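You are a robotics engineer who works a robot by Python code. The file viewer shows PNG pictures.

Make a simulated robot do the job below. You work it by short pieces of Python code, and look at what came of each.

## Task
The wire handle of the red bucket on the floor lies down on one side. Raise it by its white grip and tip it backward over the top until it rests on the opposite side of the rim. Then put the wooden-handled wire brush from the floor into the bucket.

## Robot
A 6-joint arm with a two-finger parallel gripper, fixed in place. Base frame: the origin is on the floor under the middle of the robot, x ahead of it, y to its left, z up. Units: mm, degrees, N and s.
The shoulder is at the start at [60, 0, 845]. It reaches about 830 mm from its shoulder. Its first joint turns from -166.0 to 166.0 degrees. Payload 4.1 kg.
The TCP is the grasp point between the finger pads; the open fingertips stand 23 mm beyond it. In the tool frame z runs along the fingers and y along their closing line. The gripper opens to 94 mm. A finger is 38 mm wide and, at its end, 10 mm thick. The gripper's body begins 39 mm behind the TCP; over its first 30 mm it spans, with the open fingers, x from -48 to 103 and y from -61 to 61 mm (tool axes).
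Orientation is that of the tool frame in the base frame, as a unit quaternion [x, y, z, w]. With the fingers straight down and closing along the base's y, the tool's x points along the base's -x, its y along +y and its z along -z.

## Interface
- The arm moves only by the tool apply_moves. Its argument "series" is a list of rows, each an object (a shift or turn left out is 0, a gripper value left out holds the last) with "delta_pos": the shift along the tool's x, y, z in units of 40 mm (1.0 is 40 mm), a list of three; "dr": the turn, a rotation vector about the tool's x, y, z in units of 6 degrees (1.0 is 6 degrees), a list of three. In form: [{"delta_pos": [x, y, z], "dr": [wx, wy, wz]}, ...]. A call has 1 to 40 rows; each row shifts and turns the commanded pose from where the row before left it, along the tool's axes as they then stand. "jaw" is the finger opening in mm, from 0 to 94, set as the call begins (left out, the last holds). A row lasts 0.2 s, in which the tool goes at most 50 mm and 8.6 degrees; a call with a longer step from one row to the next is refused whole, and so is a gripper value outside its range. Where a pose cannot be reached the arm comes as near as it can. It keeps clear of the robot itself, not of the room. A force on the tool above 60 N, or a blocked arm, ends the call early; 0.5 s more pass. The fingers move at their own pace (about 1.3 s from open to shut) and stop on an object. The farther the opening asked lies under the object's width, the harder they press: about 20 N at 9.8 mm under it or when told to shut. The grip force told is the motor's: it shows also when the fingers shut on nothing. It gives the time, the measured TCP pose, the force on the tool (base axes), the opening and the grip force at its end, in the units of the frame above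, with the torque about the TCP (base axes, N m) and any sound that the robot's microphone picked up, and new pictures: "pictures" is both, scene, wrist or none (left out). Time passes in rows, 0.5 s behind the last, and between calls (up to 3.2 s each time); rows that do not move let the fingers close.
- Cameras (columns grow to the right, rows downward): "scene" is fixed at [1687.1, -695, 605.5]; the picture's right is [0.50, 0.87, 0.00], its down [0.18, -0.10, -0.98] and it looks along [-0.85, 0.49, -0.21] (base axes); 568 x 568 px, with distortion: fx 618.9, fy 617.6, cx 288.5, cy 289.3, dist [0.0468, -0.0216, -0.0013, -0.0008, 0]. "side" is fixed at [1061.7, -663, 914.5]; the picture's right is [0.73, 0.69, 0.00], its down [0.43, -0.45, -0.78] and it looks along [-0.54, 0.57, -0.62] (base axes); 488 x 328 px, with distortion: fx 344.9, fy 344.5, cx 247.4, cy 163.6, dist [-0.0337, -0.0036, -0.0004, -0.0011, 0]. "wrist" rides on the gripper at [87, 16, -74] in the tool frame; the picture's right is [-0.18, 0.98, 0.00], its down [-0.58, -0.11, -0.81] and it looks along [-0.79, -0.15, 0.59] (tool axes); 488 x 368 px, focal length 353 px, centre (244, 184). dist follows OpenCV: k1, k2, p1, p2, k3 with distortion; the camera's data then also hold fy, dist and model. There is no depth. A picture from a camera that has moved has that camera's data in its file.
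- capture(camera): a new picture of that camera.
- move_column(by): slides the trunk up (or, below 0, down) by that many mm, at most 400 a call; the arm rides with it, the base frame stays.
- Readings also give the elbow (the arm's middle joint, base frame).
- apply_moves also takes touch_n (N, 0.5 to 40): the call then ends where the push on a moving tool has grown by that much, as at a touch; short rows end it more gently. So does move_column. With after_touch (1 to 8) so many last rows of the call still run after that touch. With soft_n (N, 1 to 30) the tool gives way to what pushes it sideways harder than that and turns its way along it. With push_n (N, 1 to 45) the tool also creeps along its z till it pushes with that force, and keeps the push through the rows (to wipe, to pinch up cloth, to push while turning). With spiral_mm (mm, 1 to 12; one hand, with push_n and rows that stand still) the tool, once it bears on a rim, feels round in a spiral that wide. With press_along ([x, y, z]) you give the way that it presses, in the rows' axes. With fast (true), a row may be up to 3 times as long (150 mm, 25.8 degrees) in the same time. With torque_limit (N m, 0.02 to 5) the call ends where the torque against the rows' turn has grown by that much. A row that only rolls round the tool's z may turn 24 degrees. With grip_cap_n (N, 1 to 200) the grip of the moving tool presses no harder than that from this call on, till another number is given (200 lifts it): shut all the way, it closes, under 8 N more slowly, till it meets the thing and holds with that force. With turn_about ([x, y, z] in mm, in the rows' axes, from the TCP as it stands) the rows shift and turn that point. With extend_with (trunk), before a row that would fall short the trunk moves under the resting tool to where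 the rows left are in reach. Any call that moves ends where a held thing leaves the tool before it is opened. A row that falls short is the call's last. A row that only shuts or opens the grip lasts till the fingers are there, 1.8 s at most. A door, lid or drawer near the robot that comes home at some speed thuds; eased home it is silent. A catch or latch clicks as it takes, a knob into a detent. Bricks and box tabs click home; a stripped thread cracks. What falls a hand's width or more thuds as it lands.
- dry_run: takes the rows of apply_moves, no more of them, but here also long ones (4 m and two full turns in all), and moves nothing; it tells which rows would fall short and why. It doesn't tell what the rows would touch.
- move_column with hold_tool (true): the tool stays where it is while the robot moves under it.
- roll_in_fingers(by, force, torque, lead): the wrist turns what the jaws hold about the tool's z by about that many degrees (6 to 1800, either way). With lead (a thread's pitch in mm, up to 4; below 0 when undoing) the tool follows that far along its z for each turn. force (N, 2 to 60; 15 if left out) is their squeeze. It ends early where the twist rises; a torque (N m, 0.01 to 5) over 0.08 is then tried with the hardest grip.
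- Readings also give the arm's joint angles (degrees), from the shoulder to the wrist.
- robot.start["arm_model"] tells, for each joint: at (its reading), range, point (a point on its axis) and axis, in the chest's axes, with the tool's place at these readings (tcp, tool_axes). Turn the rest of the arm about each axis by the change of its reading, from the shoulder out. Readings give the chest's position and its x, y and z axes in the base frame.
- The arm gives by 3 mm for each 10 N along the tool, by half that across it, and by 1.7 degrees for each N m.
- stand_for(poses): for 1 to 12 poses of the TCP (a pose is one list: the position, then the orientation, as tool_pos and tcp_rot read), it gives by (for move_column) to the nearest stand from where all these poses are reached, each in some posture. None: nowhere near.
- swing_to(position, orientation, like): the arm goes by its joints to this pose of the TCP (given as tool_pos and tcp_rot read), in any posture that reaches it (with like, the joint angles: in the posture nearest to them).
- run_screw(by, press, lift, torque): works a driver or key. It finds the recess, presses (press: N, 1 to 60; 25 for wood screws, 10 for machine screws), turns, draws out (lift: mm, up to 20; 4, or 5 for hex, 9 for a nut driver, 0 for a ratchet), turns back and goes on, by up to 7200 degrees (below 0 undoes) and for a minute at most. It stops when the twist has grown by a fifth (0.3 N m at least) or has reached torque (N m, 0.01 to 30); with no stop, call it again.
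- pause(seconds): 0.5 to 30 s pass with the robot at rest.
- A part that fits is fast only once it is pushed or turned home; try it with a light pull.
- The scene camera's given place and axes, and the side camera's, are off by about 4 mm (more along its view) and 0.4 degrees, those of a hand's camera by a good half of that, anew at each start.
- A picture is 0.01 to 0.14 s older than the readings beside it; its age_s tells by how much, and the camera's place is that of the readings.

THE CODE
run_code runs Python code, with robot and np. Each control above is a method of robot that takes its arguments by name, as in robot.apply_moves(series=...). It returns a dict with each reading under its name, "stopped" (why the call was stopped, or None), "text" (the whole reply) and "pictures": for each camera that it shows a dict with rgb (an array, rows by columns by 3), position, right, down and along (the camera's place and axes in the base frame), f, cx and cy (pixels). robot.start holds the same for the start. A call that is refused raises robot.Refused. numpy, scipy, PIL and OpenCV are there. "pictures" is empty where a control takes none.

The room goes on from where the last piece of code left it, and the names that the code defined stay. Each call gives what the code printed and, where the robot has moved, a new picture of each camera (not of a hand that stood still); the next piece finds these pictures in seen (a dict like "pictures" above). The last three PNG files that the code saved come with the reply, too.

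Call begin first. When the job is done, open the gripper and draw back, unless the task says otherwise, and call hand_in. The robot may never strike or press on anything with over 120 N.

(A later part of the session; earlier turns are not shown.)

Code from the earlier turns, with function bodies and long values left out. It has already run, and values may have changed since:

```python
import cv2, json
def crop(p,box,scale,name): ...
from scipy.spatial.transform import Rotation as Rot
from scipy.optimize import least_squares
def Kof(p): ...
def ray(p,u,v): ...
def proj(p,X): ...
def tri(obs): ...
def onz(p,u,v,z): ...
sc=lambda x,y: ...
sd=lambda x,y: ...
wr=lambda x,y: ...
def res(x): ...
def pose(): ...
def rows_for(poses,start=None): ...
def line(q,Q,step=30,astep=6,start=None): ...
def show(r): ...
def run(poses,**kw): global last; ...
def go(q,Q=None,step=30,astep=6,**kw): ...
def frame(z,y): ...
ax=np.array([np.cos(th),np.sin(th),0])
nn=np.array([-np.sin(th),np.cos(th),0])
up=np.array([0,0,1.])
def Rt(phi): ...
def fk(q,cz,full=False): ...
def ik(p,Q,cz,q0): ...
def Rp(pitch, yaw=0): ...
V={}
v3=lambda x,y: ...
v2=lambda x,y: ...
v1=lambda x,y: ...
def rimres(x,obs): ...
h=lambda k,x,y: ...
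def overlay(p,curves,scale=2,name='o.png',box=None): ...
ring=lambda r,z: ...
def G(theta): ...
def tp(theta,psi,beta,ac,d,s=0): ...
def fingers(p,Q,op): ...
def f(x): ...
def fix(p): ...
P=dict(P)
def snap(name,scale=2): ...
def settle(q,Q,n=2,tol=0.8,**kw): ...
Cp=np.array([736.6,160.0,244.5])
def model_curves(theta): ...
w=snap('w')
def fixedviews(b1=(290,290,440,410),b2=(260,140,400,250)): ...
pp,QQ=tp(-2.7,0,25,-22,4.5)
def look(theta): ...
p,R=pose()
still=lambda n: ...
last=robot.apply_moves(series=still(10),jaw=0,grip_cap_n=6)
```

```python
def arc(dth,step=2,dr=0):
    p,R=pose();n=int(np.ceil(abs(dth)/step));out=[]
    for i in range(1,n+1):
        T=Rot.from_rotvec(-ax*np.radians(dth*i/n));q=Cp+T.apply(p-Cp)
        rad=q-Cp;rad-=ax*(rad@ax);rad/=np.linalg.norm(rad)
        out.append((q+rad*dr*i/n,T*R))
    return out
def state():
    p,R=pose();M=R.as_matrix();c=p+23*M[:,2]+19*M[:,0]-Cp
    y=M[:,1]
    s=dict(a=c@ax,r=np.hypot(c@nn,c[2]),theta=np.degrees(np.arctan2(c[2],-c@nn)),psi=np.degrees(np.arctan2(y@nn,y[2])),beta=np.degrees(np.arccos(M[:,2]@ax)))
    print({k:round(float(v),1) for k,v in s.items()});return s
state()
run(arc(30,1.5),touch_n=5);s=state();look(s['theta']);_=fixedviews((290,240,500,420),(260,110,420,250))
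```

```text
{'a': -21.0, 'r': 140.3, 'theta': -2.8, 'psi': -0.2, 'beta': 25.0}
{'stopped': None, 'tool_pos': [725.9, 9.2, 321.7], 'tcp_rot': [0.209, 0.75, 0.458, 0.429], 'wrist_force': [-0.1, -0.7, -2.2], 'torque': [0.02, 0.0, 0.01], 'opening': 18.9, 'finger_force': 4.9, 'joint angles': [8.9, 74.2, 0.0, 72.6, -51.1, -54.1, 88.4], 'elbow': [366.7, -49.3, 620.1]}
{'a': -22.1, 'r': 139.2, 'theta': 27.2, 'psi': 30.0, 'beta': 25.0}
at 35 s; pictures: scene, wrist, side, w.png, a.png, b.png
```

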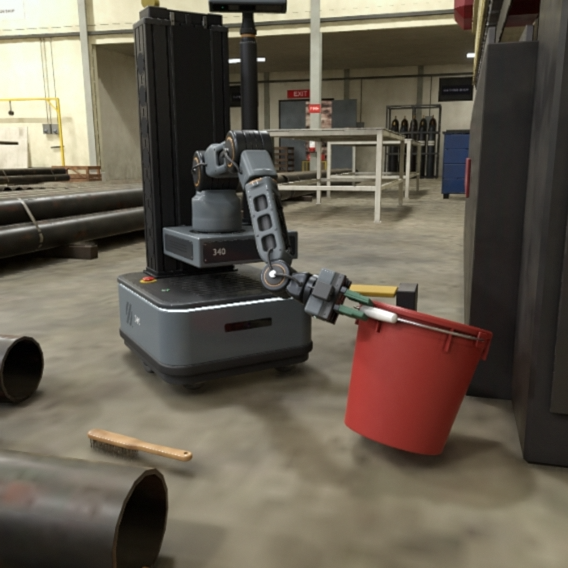

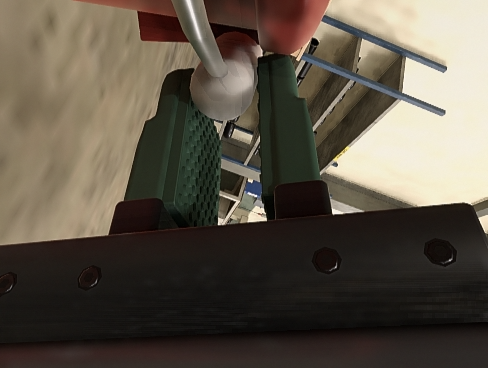

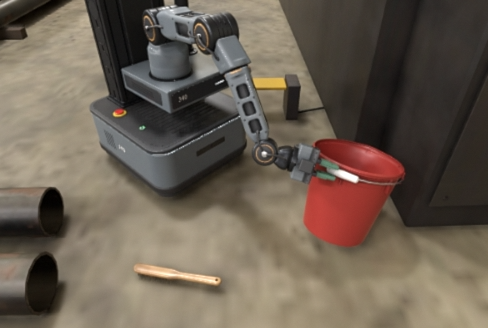

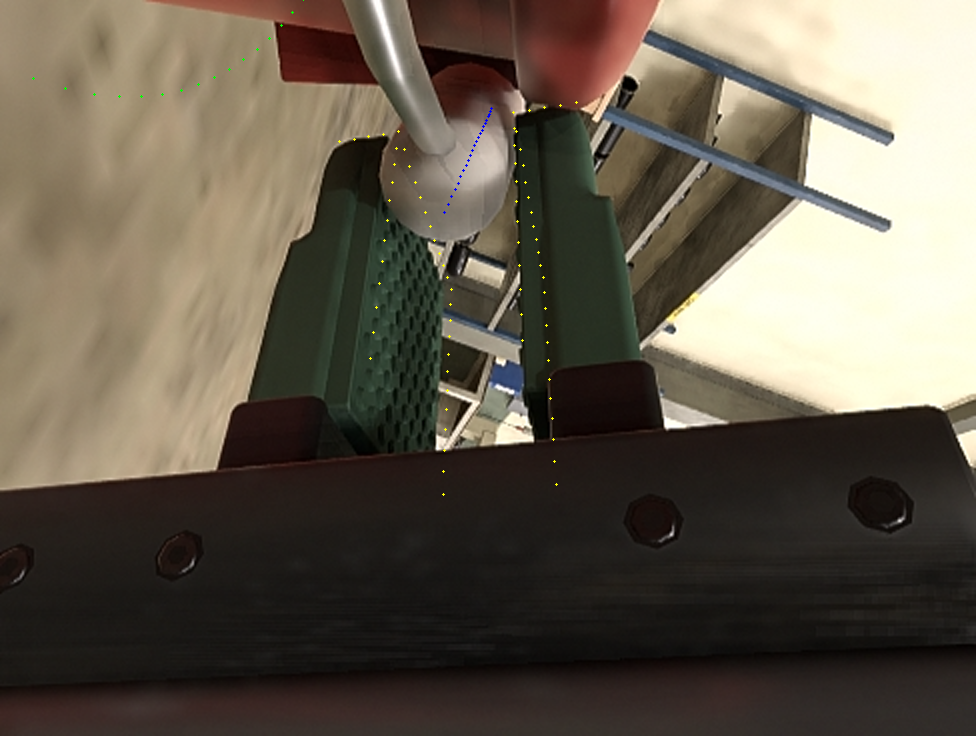

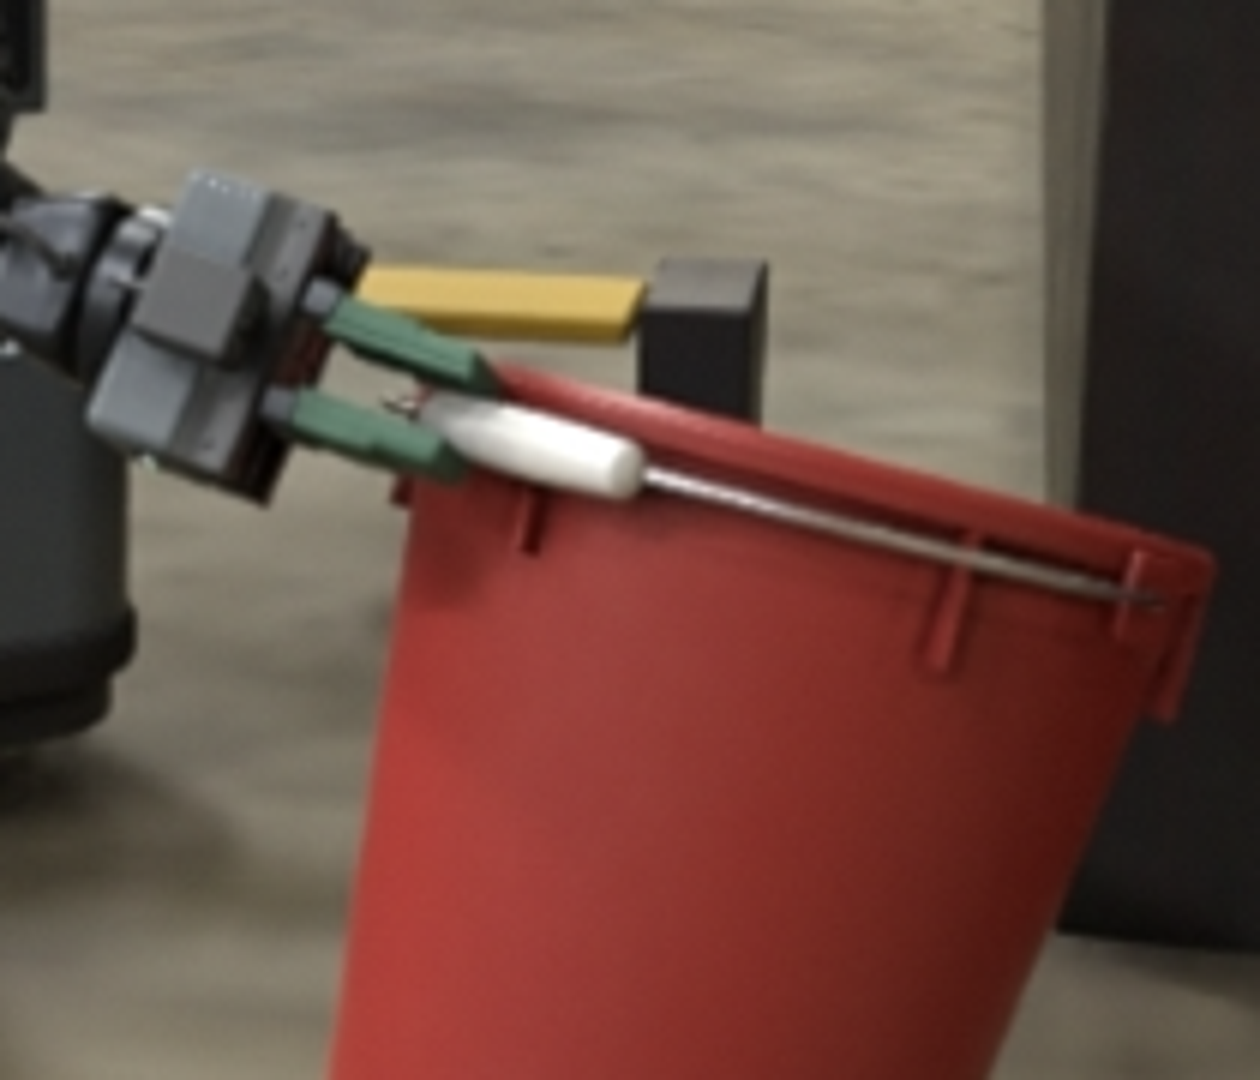

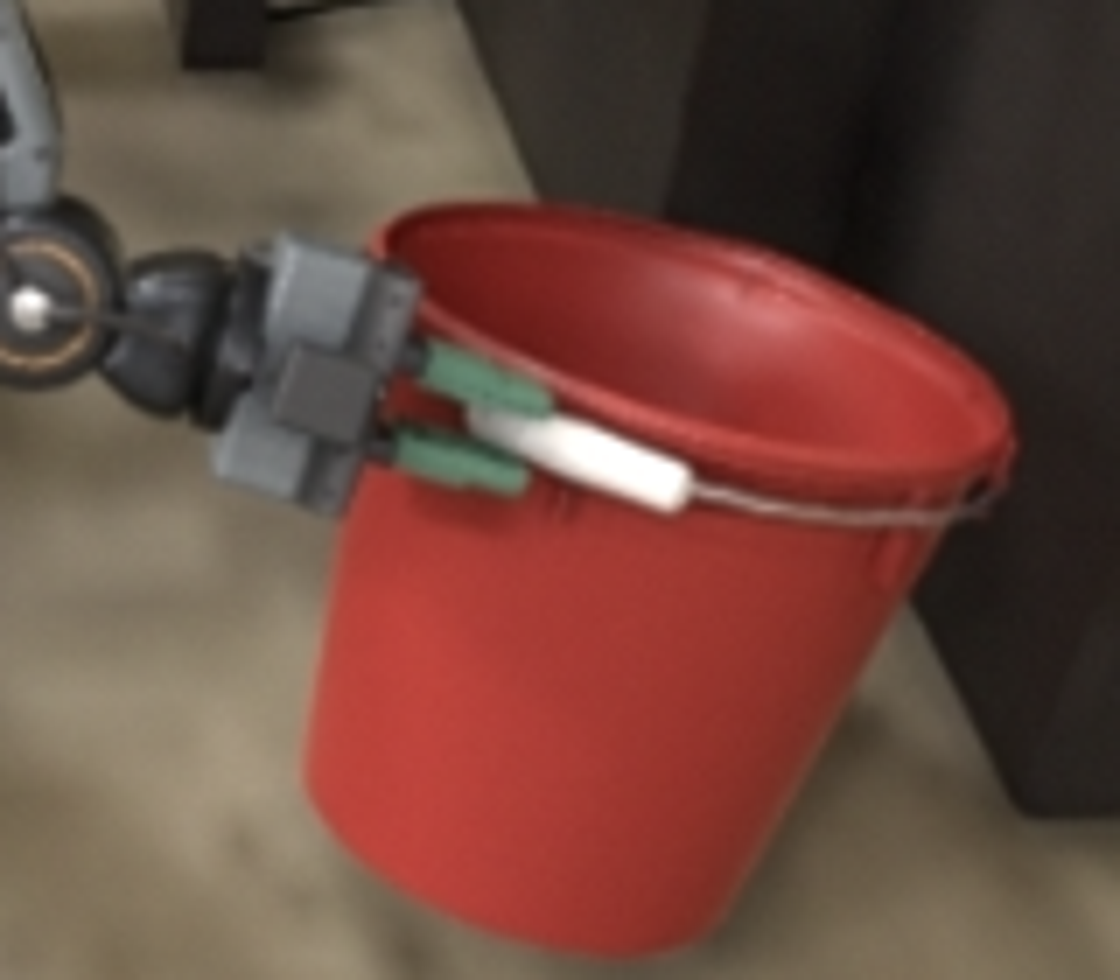

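```python
def redmask(p):
    im=p['rgb'].astype(float);r,g,b=im[...,0],im[...,1],im[...,2]
    m=((r>1.6*g)&(r>1.6*b)&(r>55)).astype(np.uint8)
    n,l,st,_=cv2.connectedComponentsWithStats(cv2.morphologyEx(m,cv2.MORPH_CLOSE,np.ones((5,5))))
    return (l==1+np.argmax(st[1:,4])).astype(np.uint8)
def edge(p):
    c,_=cv2.findContours(redmask(p),cv2.RETR_EXTERNAL,cv2.CHAIN_APPROX_NONE);return max(c,key=len)[::3,0].astype(float)
tt=np.linspace(0,2*np.pi,72,endpoint=False)
def circ(r,z): return np.stack([r*np.cos(tt),r*np.sin(tt),z+0*tt],1)
def sil(p,T,R,sh):
    parts=[np.r_[circ(sh[0]-5,0),circ(sh[0],6),circ(sh[1],250)],np.r_[circ(141,253),circ(141,260),circ(137,264)]]
    return [cv2.convexHull(proj(p,R.apply(X)+T).astype(np.float32)) for X in parts]
def sres(x,views,sh,offs):
    out=[]
    for (p,E),o in zip(views,offs):
        H=sil(p,x[:3],Rot.from_rotvec(np.radians([x[3],x[4],0])),sh)
        out+=[max(cv2.pointPolygonTest(hh,(float(u-o[0]),float(v-o[1])),True) for hh in H) for u,v in E]
    return np.array(out)-0.5
vw0=[(P[k],edge(P[k])) for k in('scene','side')]
r=least_squares(lambda y:sres([736.3,160,0,0,0],vw0,y[:2],[y[2:4],y[4:6]]),[100,131,0.1,0.1,0.1,0.1],loss='cauchy',diff_step=None,x_scale=1,jac=lambda y:np.stack([(sres([736.3,160,0,0,0],vw0,(y+d)[:2],[(y+d)[2:4],(y+d)[4:6]])-sres([736.3,160,0,0,0],vw0,(y-d)[:2],[(y-d)[2:4],(y-d)[4:6]]))/.4 for d in .2*np.eye(6)],1))
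print(r.x,np.median(abs(r.fun)));SH=r.x[:2];OFF=[r.x[2:4],r.x[4:6]]
def fitbucket(x0,draw=True):
    vs=[robot.capture(camera=k)['pictures'][k] for k in('scene','side')];vw=[(p,edge(p)) for p in vs]
    f=lambda x:sres(x,vw,SH,OFF)
    jac=lambda x:np.stack([(f(x+d)-f(x-d))/.4 for d in .2*np.eye(5)],1)
    r=least_squares(f,x0,jac=jac,loss='soft_l1');r=least_squares(f,r.x,jac=jac,loss='cauchy')
    x=r.x;R=Rot.from_rotvec(np.radians([x[3],x[4],0]))
    print('base centre',x[:3],'tilt xy',x[3:],'res',round(np.median(abs(r.fun)),2),'shift a,n',np.array([(x[:3]-[736.3,160,0])@ax,(x[:3]-[736.3,160,0])@nn]))
    if draw:
        X=R.apply(np.r_[circ(SH[0],6),circ(141,257)])+x[:3]
        overlay(vs[0],[(X,(0,255,0))],4,'a.png',(290,240,510,480));overlay(vs[1],[(X,(0,255,0))],6,'b.png',(260,110,420,260))
    return x,R
x,Rb=fitbucket(np.array([745,95,30,-18,-3.]))
B=Rb.apply(circ(SH[0]-3,1))+x[:3];E=B[np.argmin(B[:,2])];print('edge',E,(E-Cp)@ax,(E-Cp)@nn)
```

```text
[105.8 131.2   1.7   1.2   1.1  -0.3] 0.6680380733893174
base centre [741.4  91.6  34.1] tilt xy [-17.6  -1.3] res 0.6 shift a,n [ -6.1 -68.3]
edge [732.7 189.5   3.8] 0.9549374121389973 29.74124761103243
at 35 s; pictures: a.png, b.png
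```

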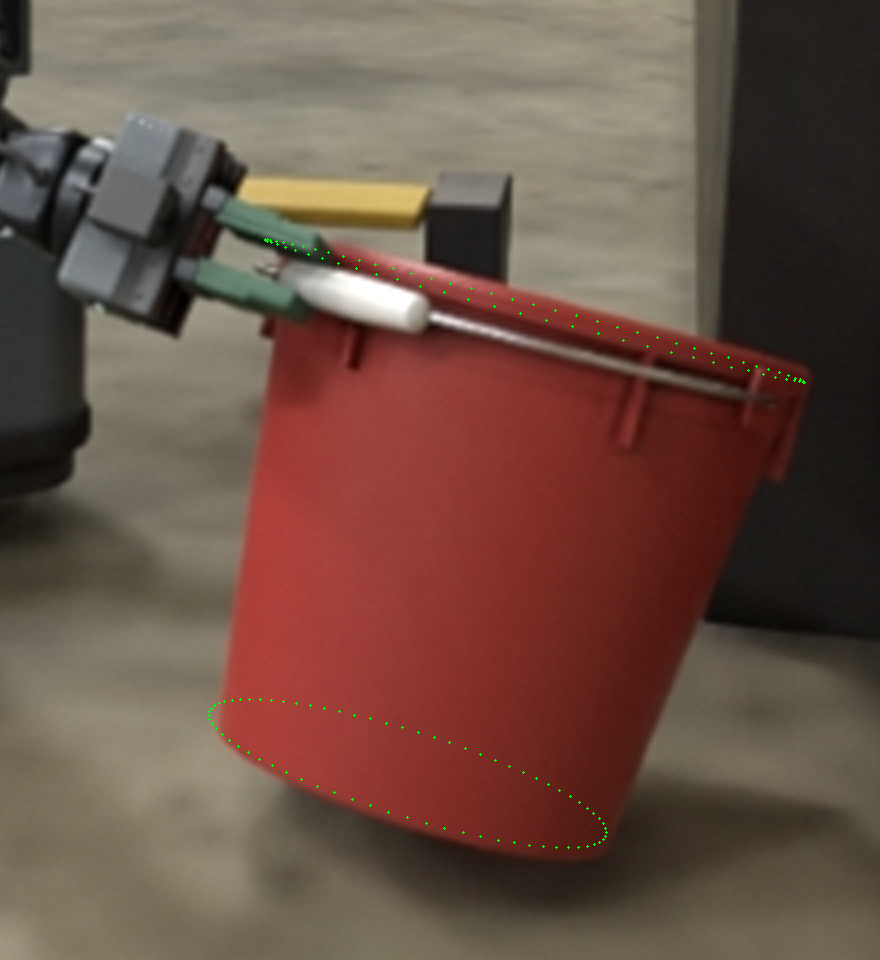

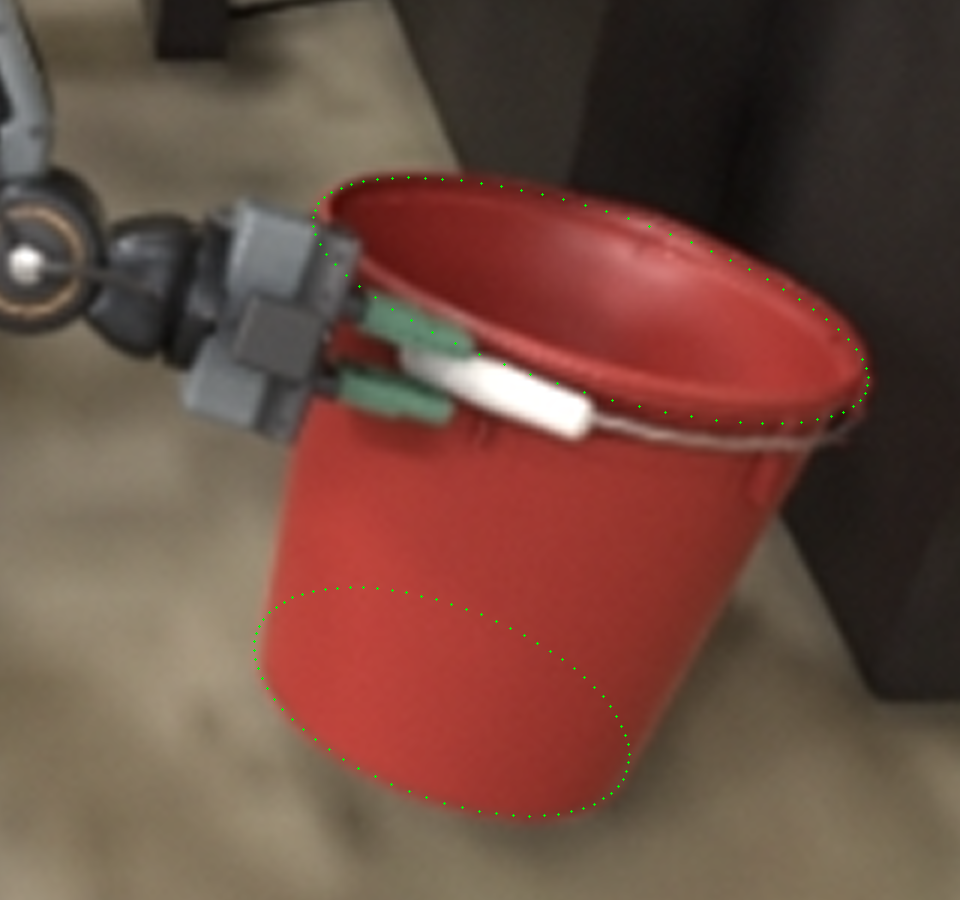

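```python
wprev=V['w']
last=robot.pause(seconds=2);show(last);print(last['text'])
w=snap('w')
def cropg(p,box,scale,name,g=0.6):
    im=(255*(p['rgb']/255.)**g).astype(np.uint8);crop({'rgb':im},box,scale,name)
cropg(wprev,(170,0,340,130),6,'a.png');cropg(w,(170,0,340,130),6,'b.png')
```

```text
{'stopped': None, 'tool_pos': [725.7, 9.0, 321.6], 'tcp_rot': [0.21, 0.749, 0.459, 0.43], 'wrist_force': [0.2, 0.1, -0.9], 'torque': [-0.01, 0.0, 0.0], 'opening': 18.9, 'finger_force': 5.3, 'joint angles': [8.9, 74.2, 0.0, 72.6, -51.1, -54.2, 88.3], 'elbow': [366.7, -49.3, 620.1]}
   mean force: [0.19, -0.21, -1.14]
clock: 37.0
tool_pos: [725.7, 9.0, 321.6]
tcp_rot: [0.21, 0.749, 0.459, 0.43]
wrist_force: [0.2, 0.1, -0.9]
mean force: [0.19, -0.21, -1.14]
torque: [-0.01, 0.0, 0.0]
opening: 18.9
finger_force: 5.3
joint angles: [8.9, 74.2, 0.0, 72.6, -51.1, -54.2, 88.3]
elbow: [366.7, -49.3, 620.1]
trunk travel left (down, up): [0.0, 590.0]
chest position: [-0.3, -0.0, 570.0]
chest axes: [[1.0, 0.0, -0.0001], [0.0, 1.0, 0.0], [0.0001, 0.0, 1.0]]
at 37 s; pictures: scene, wrist, side, w.png, a.png, b.png
```

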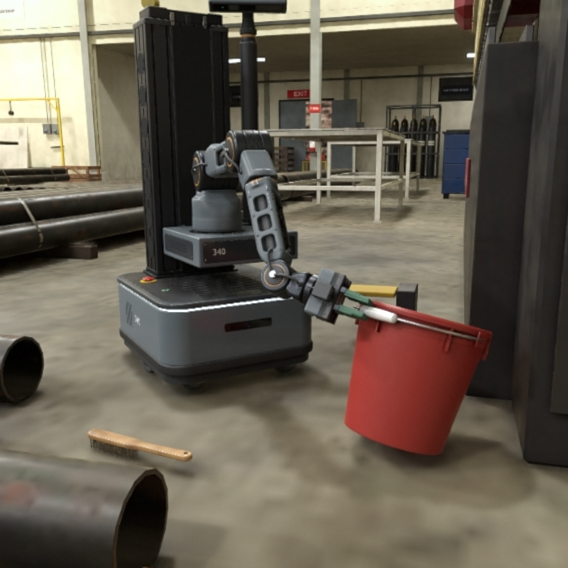

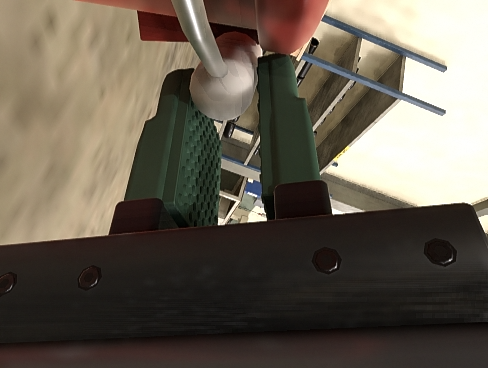

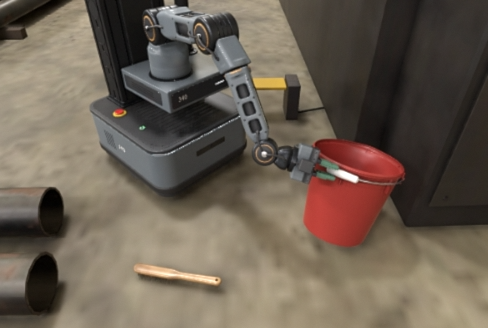

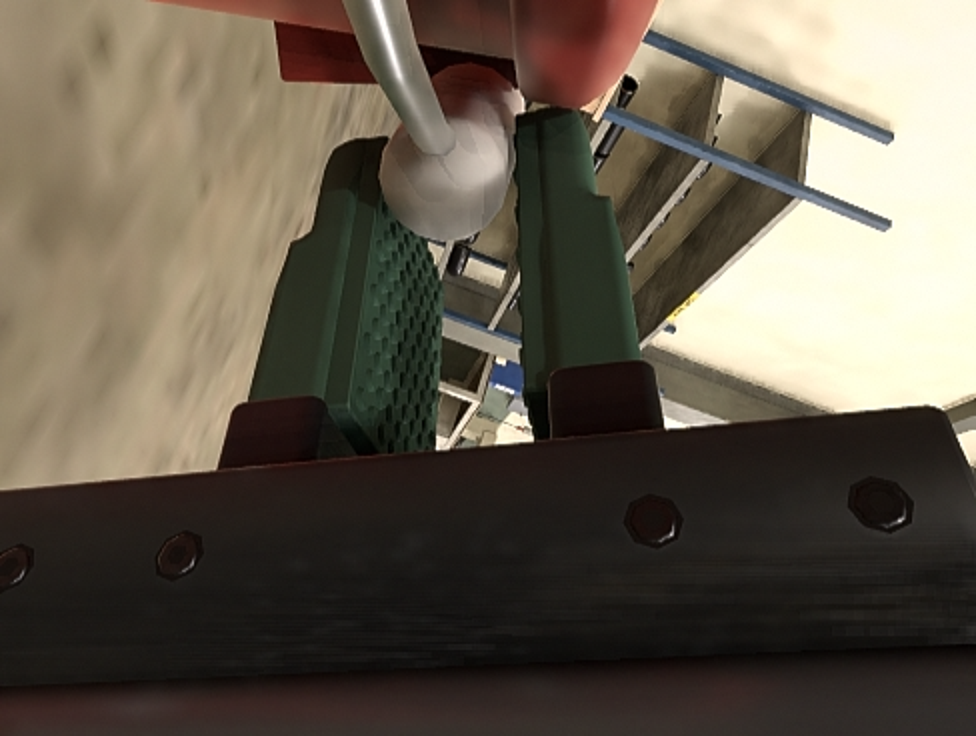

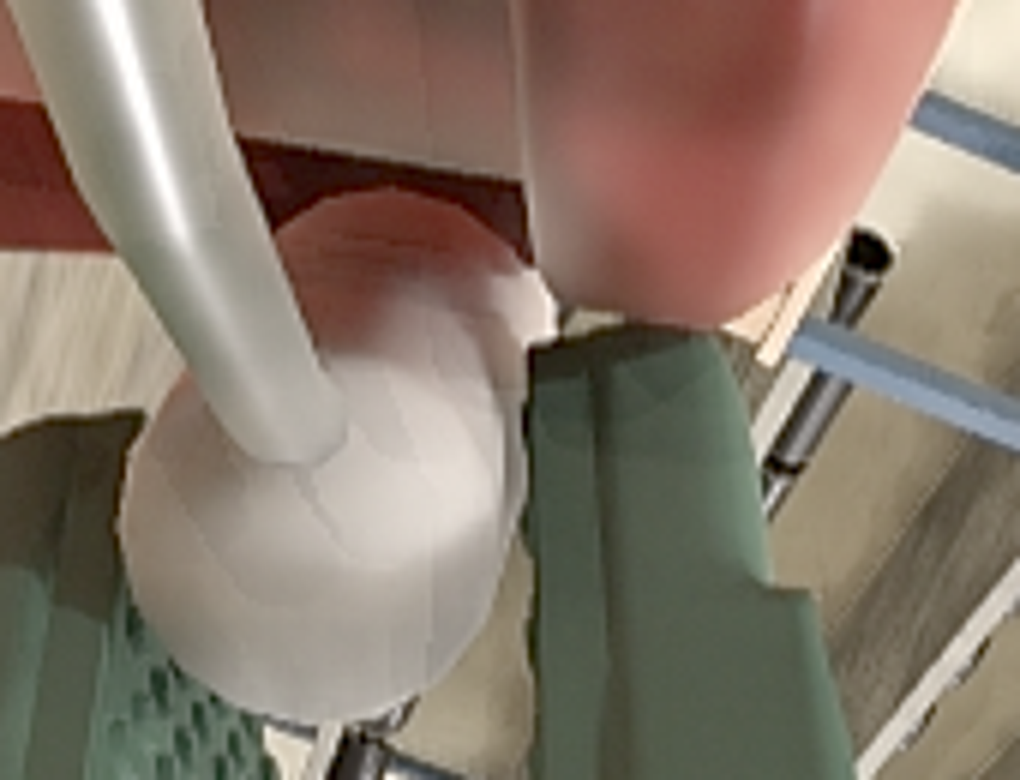

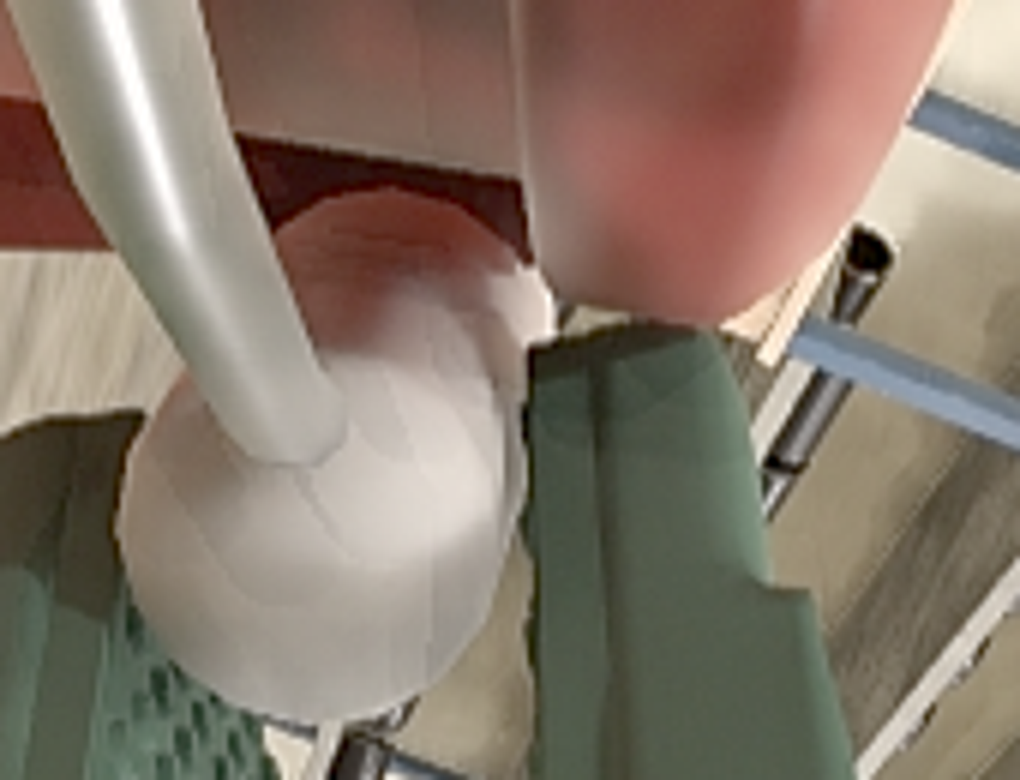

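```python
def gripaxis(d):
    p,R=pose();M=R.as_matrix();c=p+23*M[:,2]+19*M[:,0];inw=np.cross(M[:,1],ax)
    return c-d*inw
def about(pt,dth,step=1.5,shift=np.zeros(3)):
    p,R=pose();n=int(np.ceil(abs(dth)/step));out=[]
    for i in range(1,n+1):
        T=Rot.from_rotvec(-ax*np.radians(dth*i/n));out.append((pt+T.apply(p-pt)+shift*i/n,T*R))
    return out
g=gripaxis(5);print(g,(g-Cp)@nn)
run(about(g,-15),touch_n=5);state()
x,Rb=fitbucket(x,False)
w=snap('w');cropg(w,(150,0,340,130),5,'a.png')
```

```text
[735.3  29.8 310.7] -128.24480382386375
{'stopped': None, 'tool_pos': [726.2, 6.6, 316.2], 'tcp_rot': [0.274, 0.694, 0.544, 0.384], 'wrist_force': [-0.1, -1.1, -0.6], 'torque': [-0.07, 0.04, 0.0], 'opening': 18.6, 'finger_force': 5.3, 'joint angles': [9.8, 78.3, 0.0, 68.5, -51.2, -60.6, 101.7], 'elbow': [370.0, -54.7, 598.4]}
{'a': -22.1, 'r': 139.6, 'theta': 27.6, 'psi': 15.1, 'beta': 24.8}
base centre [740.1  92.3  34.8] tilt xy [-18.2  -0.8] res 0.58 shift a,n [ -7.2 -67.4]
at 40 s; pictures: scene, wrist, side, w.png, a.png
```

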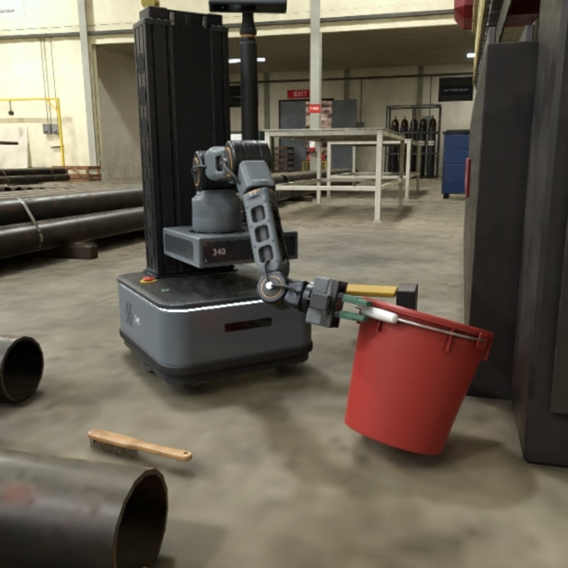

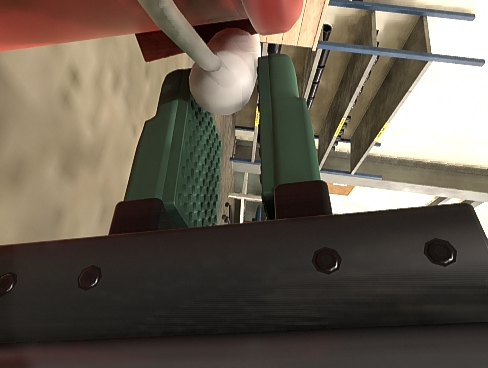

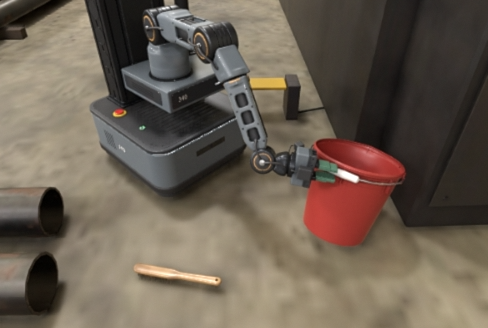

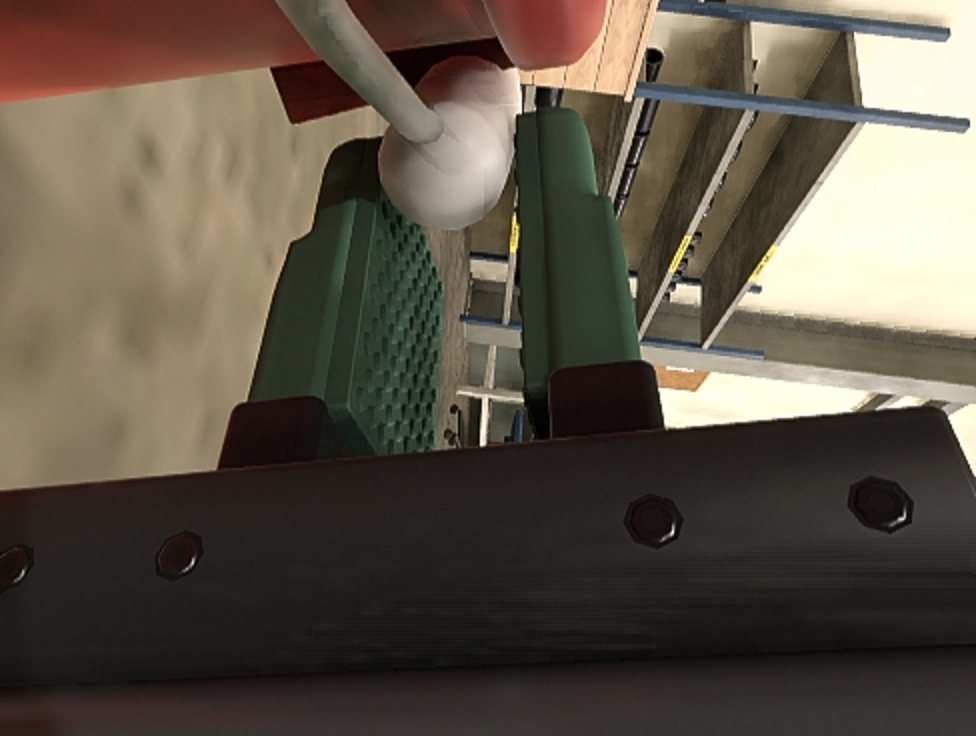

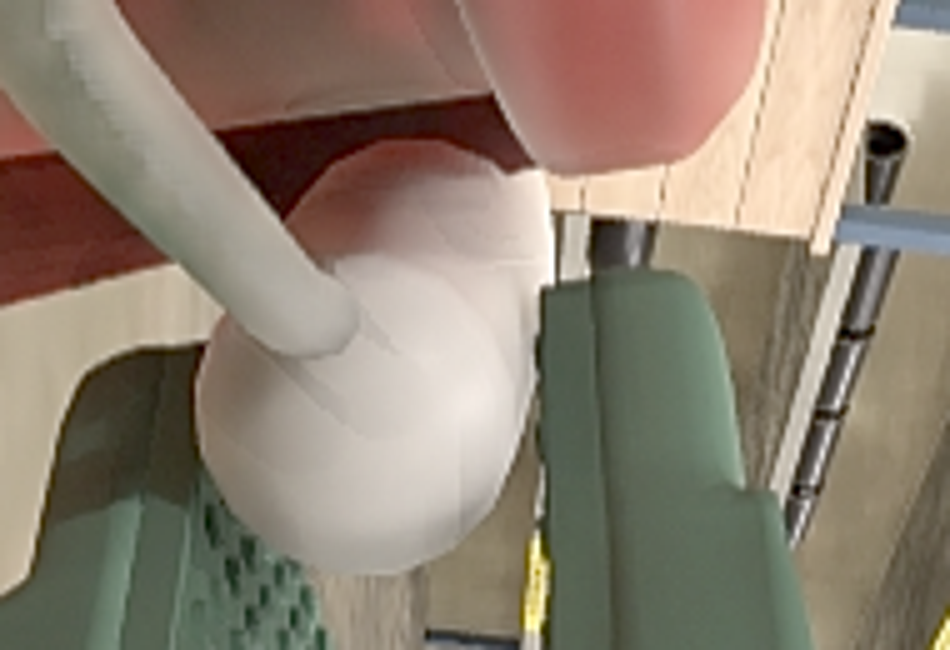

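```python
def piv(tau):
    t=np.radians(tau);return nn*(-103*np.cos(t)+244*np.sin(t))+up*(103*np.sin(t)+244*np.cos(t))
def rock(t0,t1,step=0.4):
    p,R=pose();n=int(np.ceil(abs(t1-t0)/step))
    return [(p+piv(t0+(t1-t0)*i/n)-piv(t0),R) for i in range(1,n+1)]
run(rock(18,15),touch_n=4)
x,Rb=fitbucket(x,False)
w=snap('w');cropg(w,(150,0,340,130),5,'a.png')
```

```text
{'stopped': None, 'tool_pos': [728.7, -8.0, 313.2], 'tcp_rot': [0.274, 0.693, 0.545, 0.383], 'wrist_force': [1.5, -0.8, -0.2], 'torque': [0.02, -0.01, -0.04], 'opening': 18.6, 'finger_force': 5.1, 'joint angles': [11.3, 79.3, 0.0, 66.6, -53.2, -60.7, 103.3], 'elbow': [368.0, -60.4, 592.2]}
base centre [740.4  90.4  28.3] tilt xy [-15.4  -0.7] res 0.63 shift a,n [ -7.2 -69.3]
at 41 s; pictures: scene, wrist, side, w.png, a.png
```

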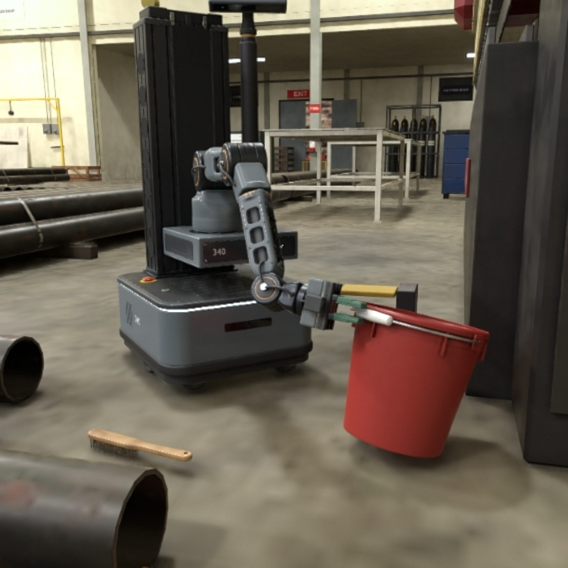

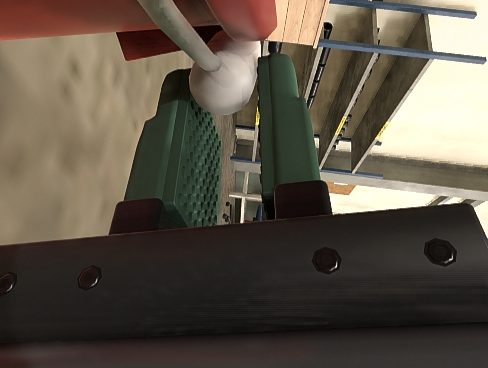

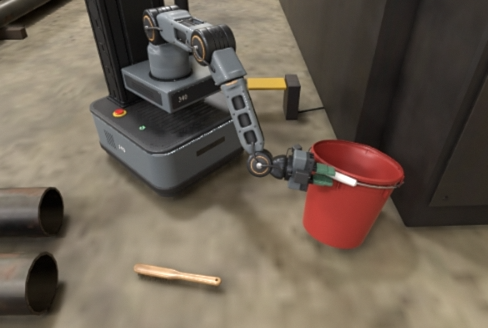

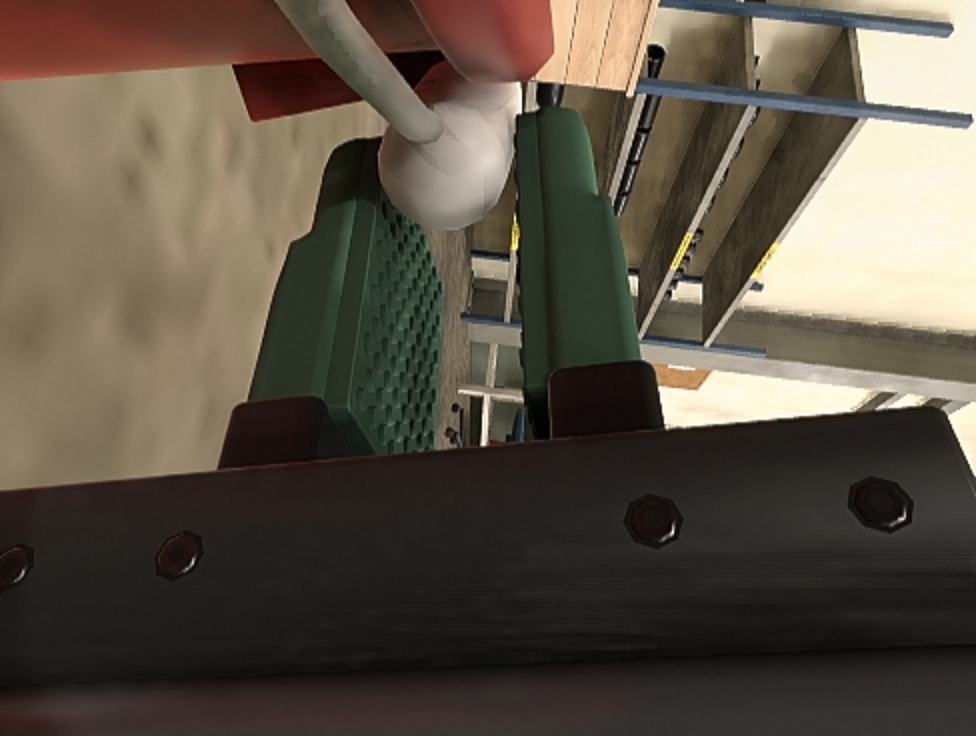

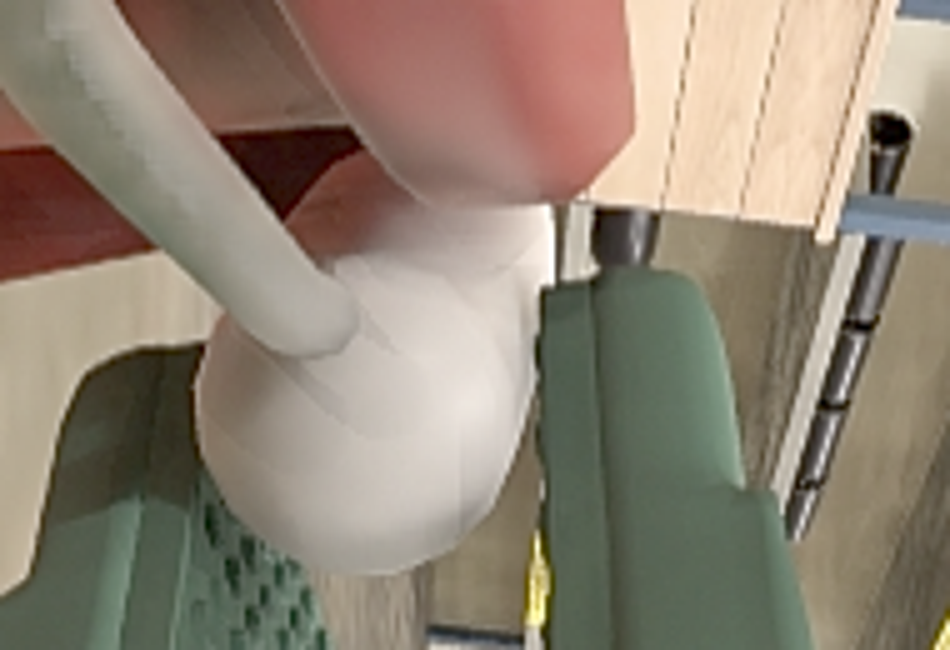

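```python
run(rock(15.2,9),touch_n=4)
x,Rb=fitbucket(x,False)
w=snap('w1')
run(rock(9,3),touch_n=4)
x,Rb=fitbucket(x,True)
```

```text
{'stopped': None, 'tool_pos': [734.9, -33.6, 309.5], 'tcp_rot': [0.274, 0.694, 0.544, 0.384], 'wrist_force': [0.2, -1.5, 0.6], 'torque': [-0.07, 0.03, 0.0], 'opening': 18.6, 'finger_force': 5.1, 'joint angles': [14.0, 81.5, 0.0, 62.3, -56.8, -60.8, 106.1], 'elbow': [363.9, -76.4, 577.8]}
base centre [740.4  89.2  17.3] tilt xy [-9.   0.1] res 0.7 shift a,n [ -7.4 -70.5]
{'stopped': None, 'tool_pos': [737.8, -60.8, 301.2], 'tcp_rot': [0.274, 0.694, 0.544, 0.384], 'wrist_force': [0.0, -0.8, -0.2], 'torque': [-0.03, 0.02, -0.02], 'opening': 18.6, 'finger_force': 5.2, 'joint angles': [16.6, 84.9, 0.0, 56.4, -60.5, -60.8, 109.5], 'elbow': [360.4, -89.9, 561.9]}
base centre [739.8  88.7   6.5] tilt xy [-2.9  1.2] res 0.68 shift a,n [ -8.1 -70.9]
at 49 s; pictures: scene, wrist, side, w1.png, a.png, b.png
```

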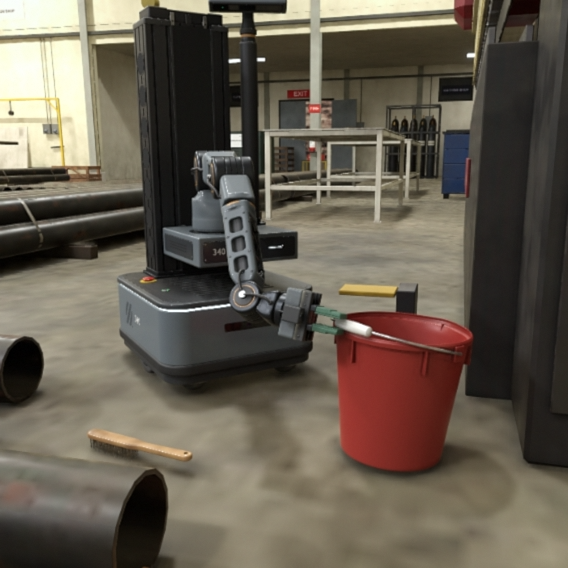

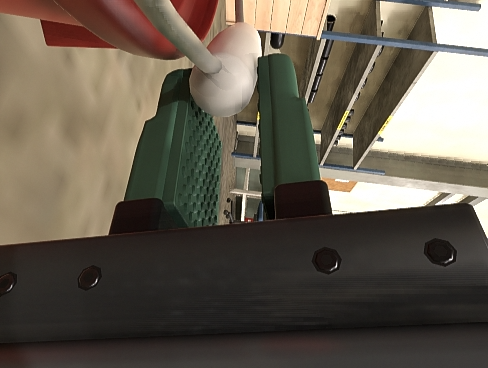

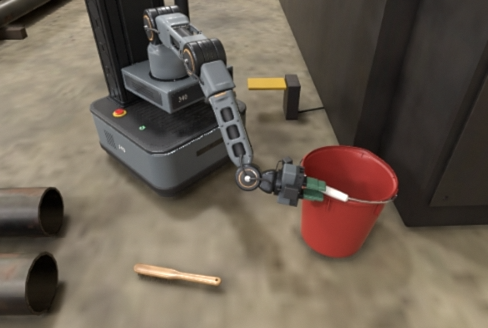

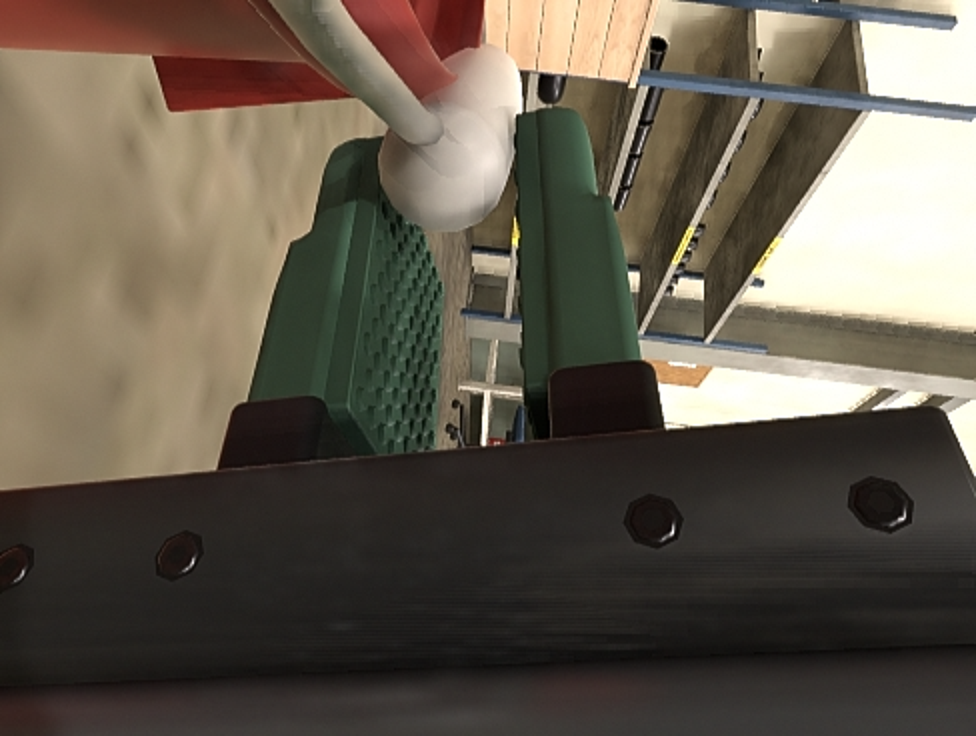

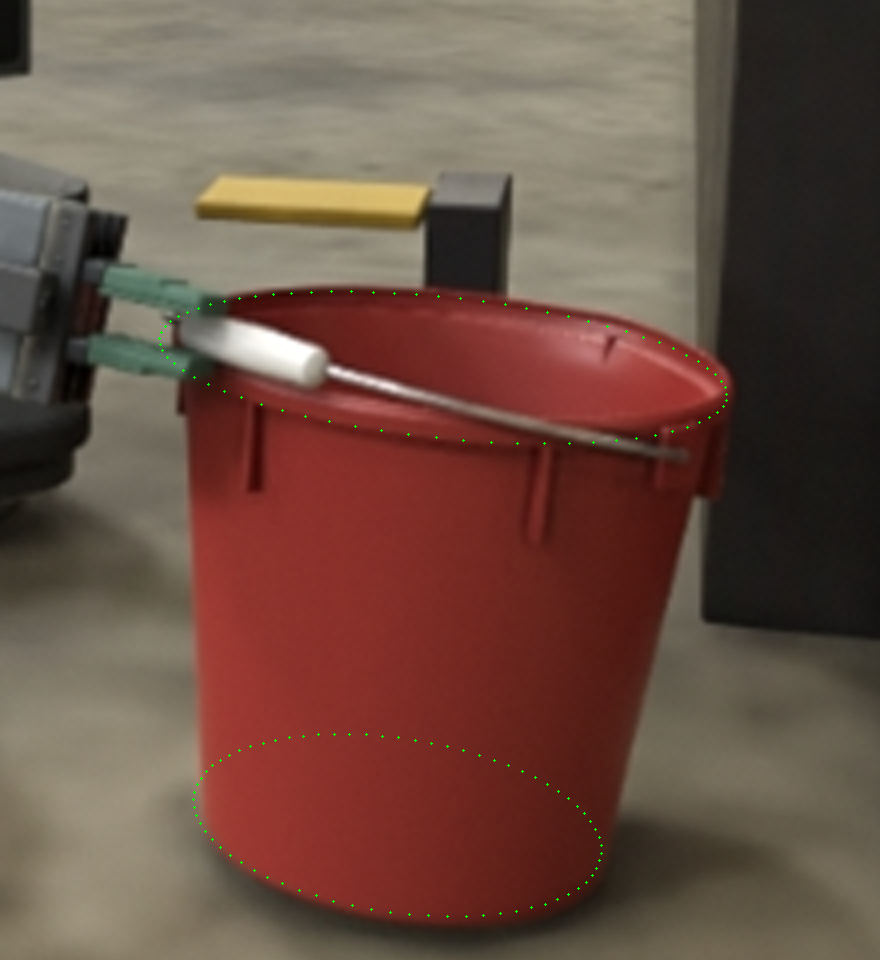

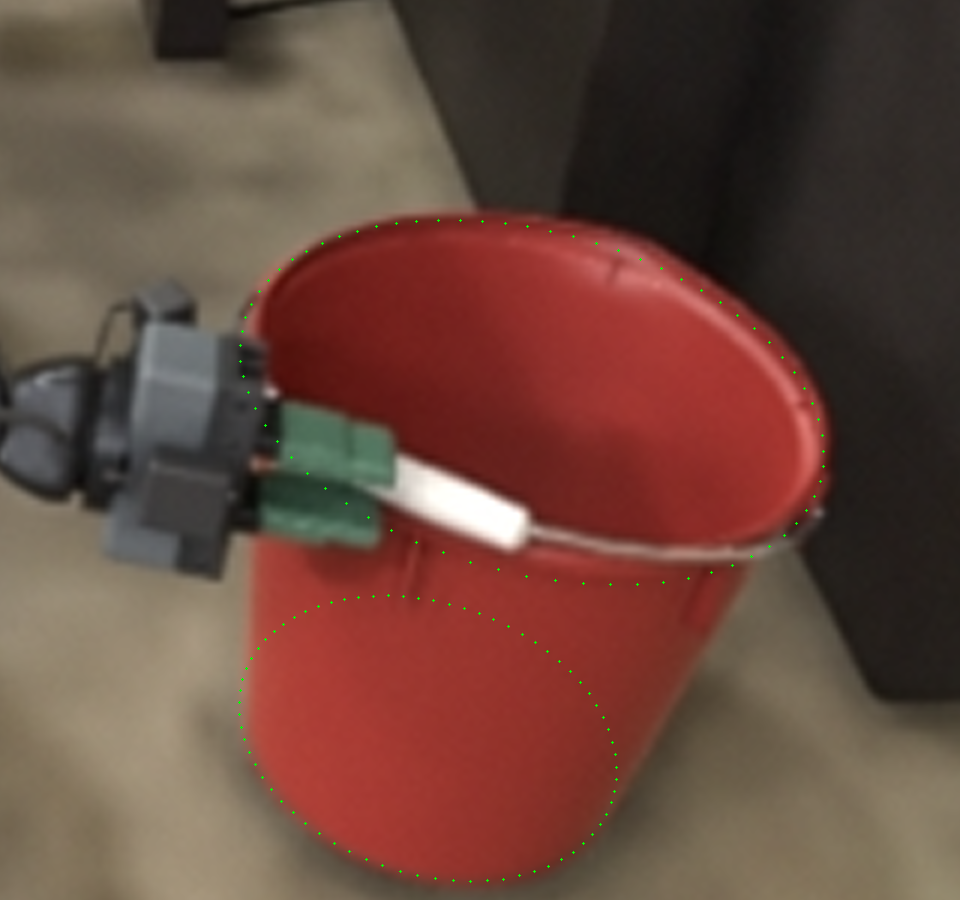

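```python
run(rock(3,0),touch_n=4)
x,Rb=fitbucket(x,True)
w=snap('w')
last=robot.pause(seconds=1);show(last)
```

```text
{'stopped': None, 'tool_pos': [740.0, -73.4, 295.9], 'tcp_rot': [0.274, 0.693, 0.545, 0.383], 'wrist_force': [0.7, 0.8, -1.1], 'torque': [0.03, 0.01, 0.0], 'opening': 18.6, 'finger_force': 5.3, 'joint angles': [17.7, 87.3, 0.0, 52.2, -62.5, -60.7, 111.8], 'elbow': [357.0, -92.6, 550.4]}
base centre [741.9  93.2  -0. ] tilt xy [0.9 0.5] res 0.69 shift a,n [ -5.3 -66.8]
{'stopped': None, 'tool_pos': [739.9, -73.4, 295.8], 'tcp_rot': [0.274, 0.693, 0.545, 0.383], 'wrist_force': [0.5, 0.5, -0.5], 'torque': [0.02, 0.0, 0.0], 'opening': 18.6, 'finger_force': 5.0, 'joint angles': [17.7, 87.3, 0.0, 52.2, -62.5, -60.7, 111.8], 'elbow': [357.0, -92.6, 550.4]}
   mean force: [0.27, 0.92, -0.8]
at 52 s; pictures: scene, wrist, side, a.png, b.png, w.png
```

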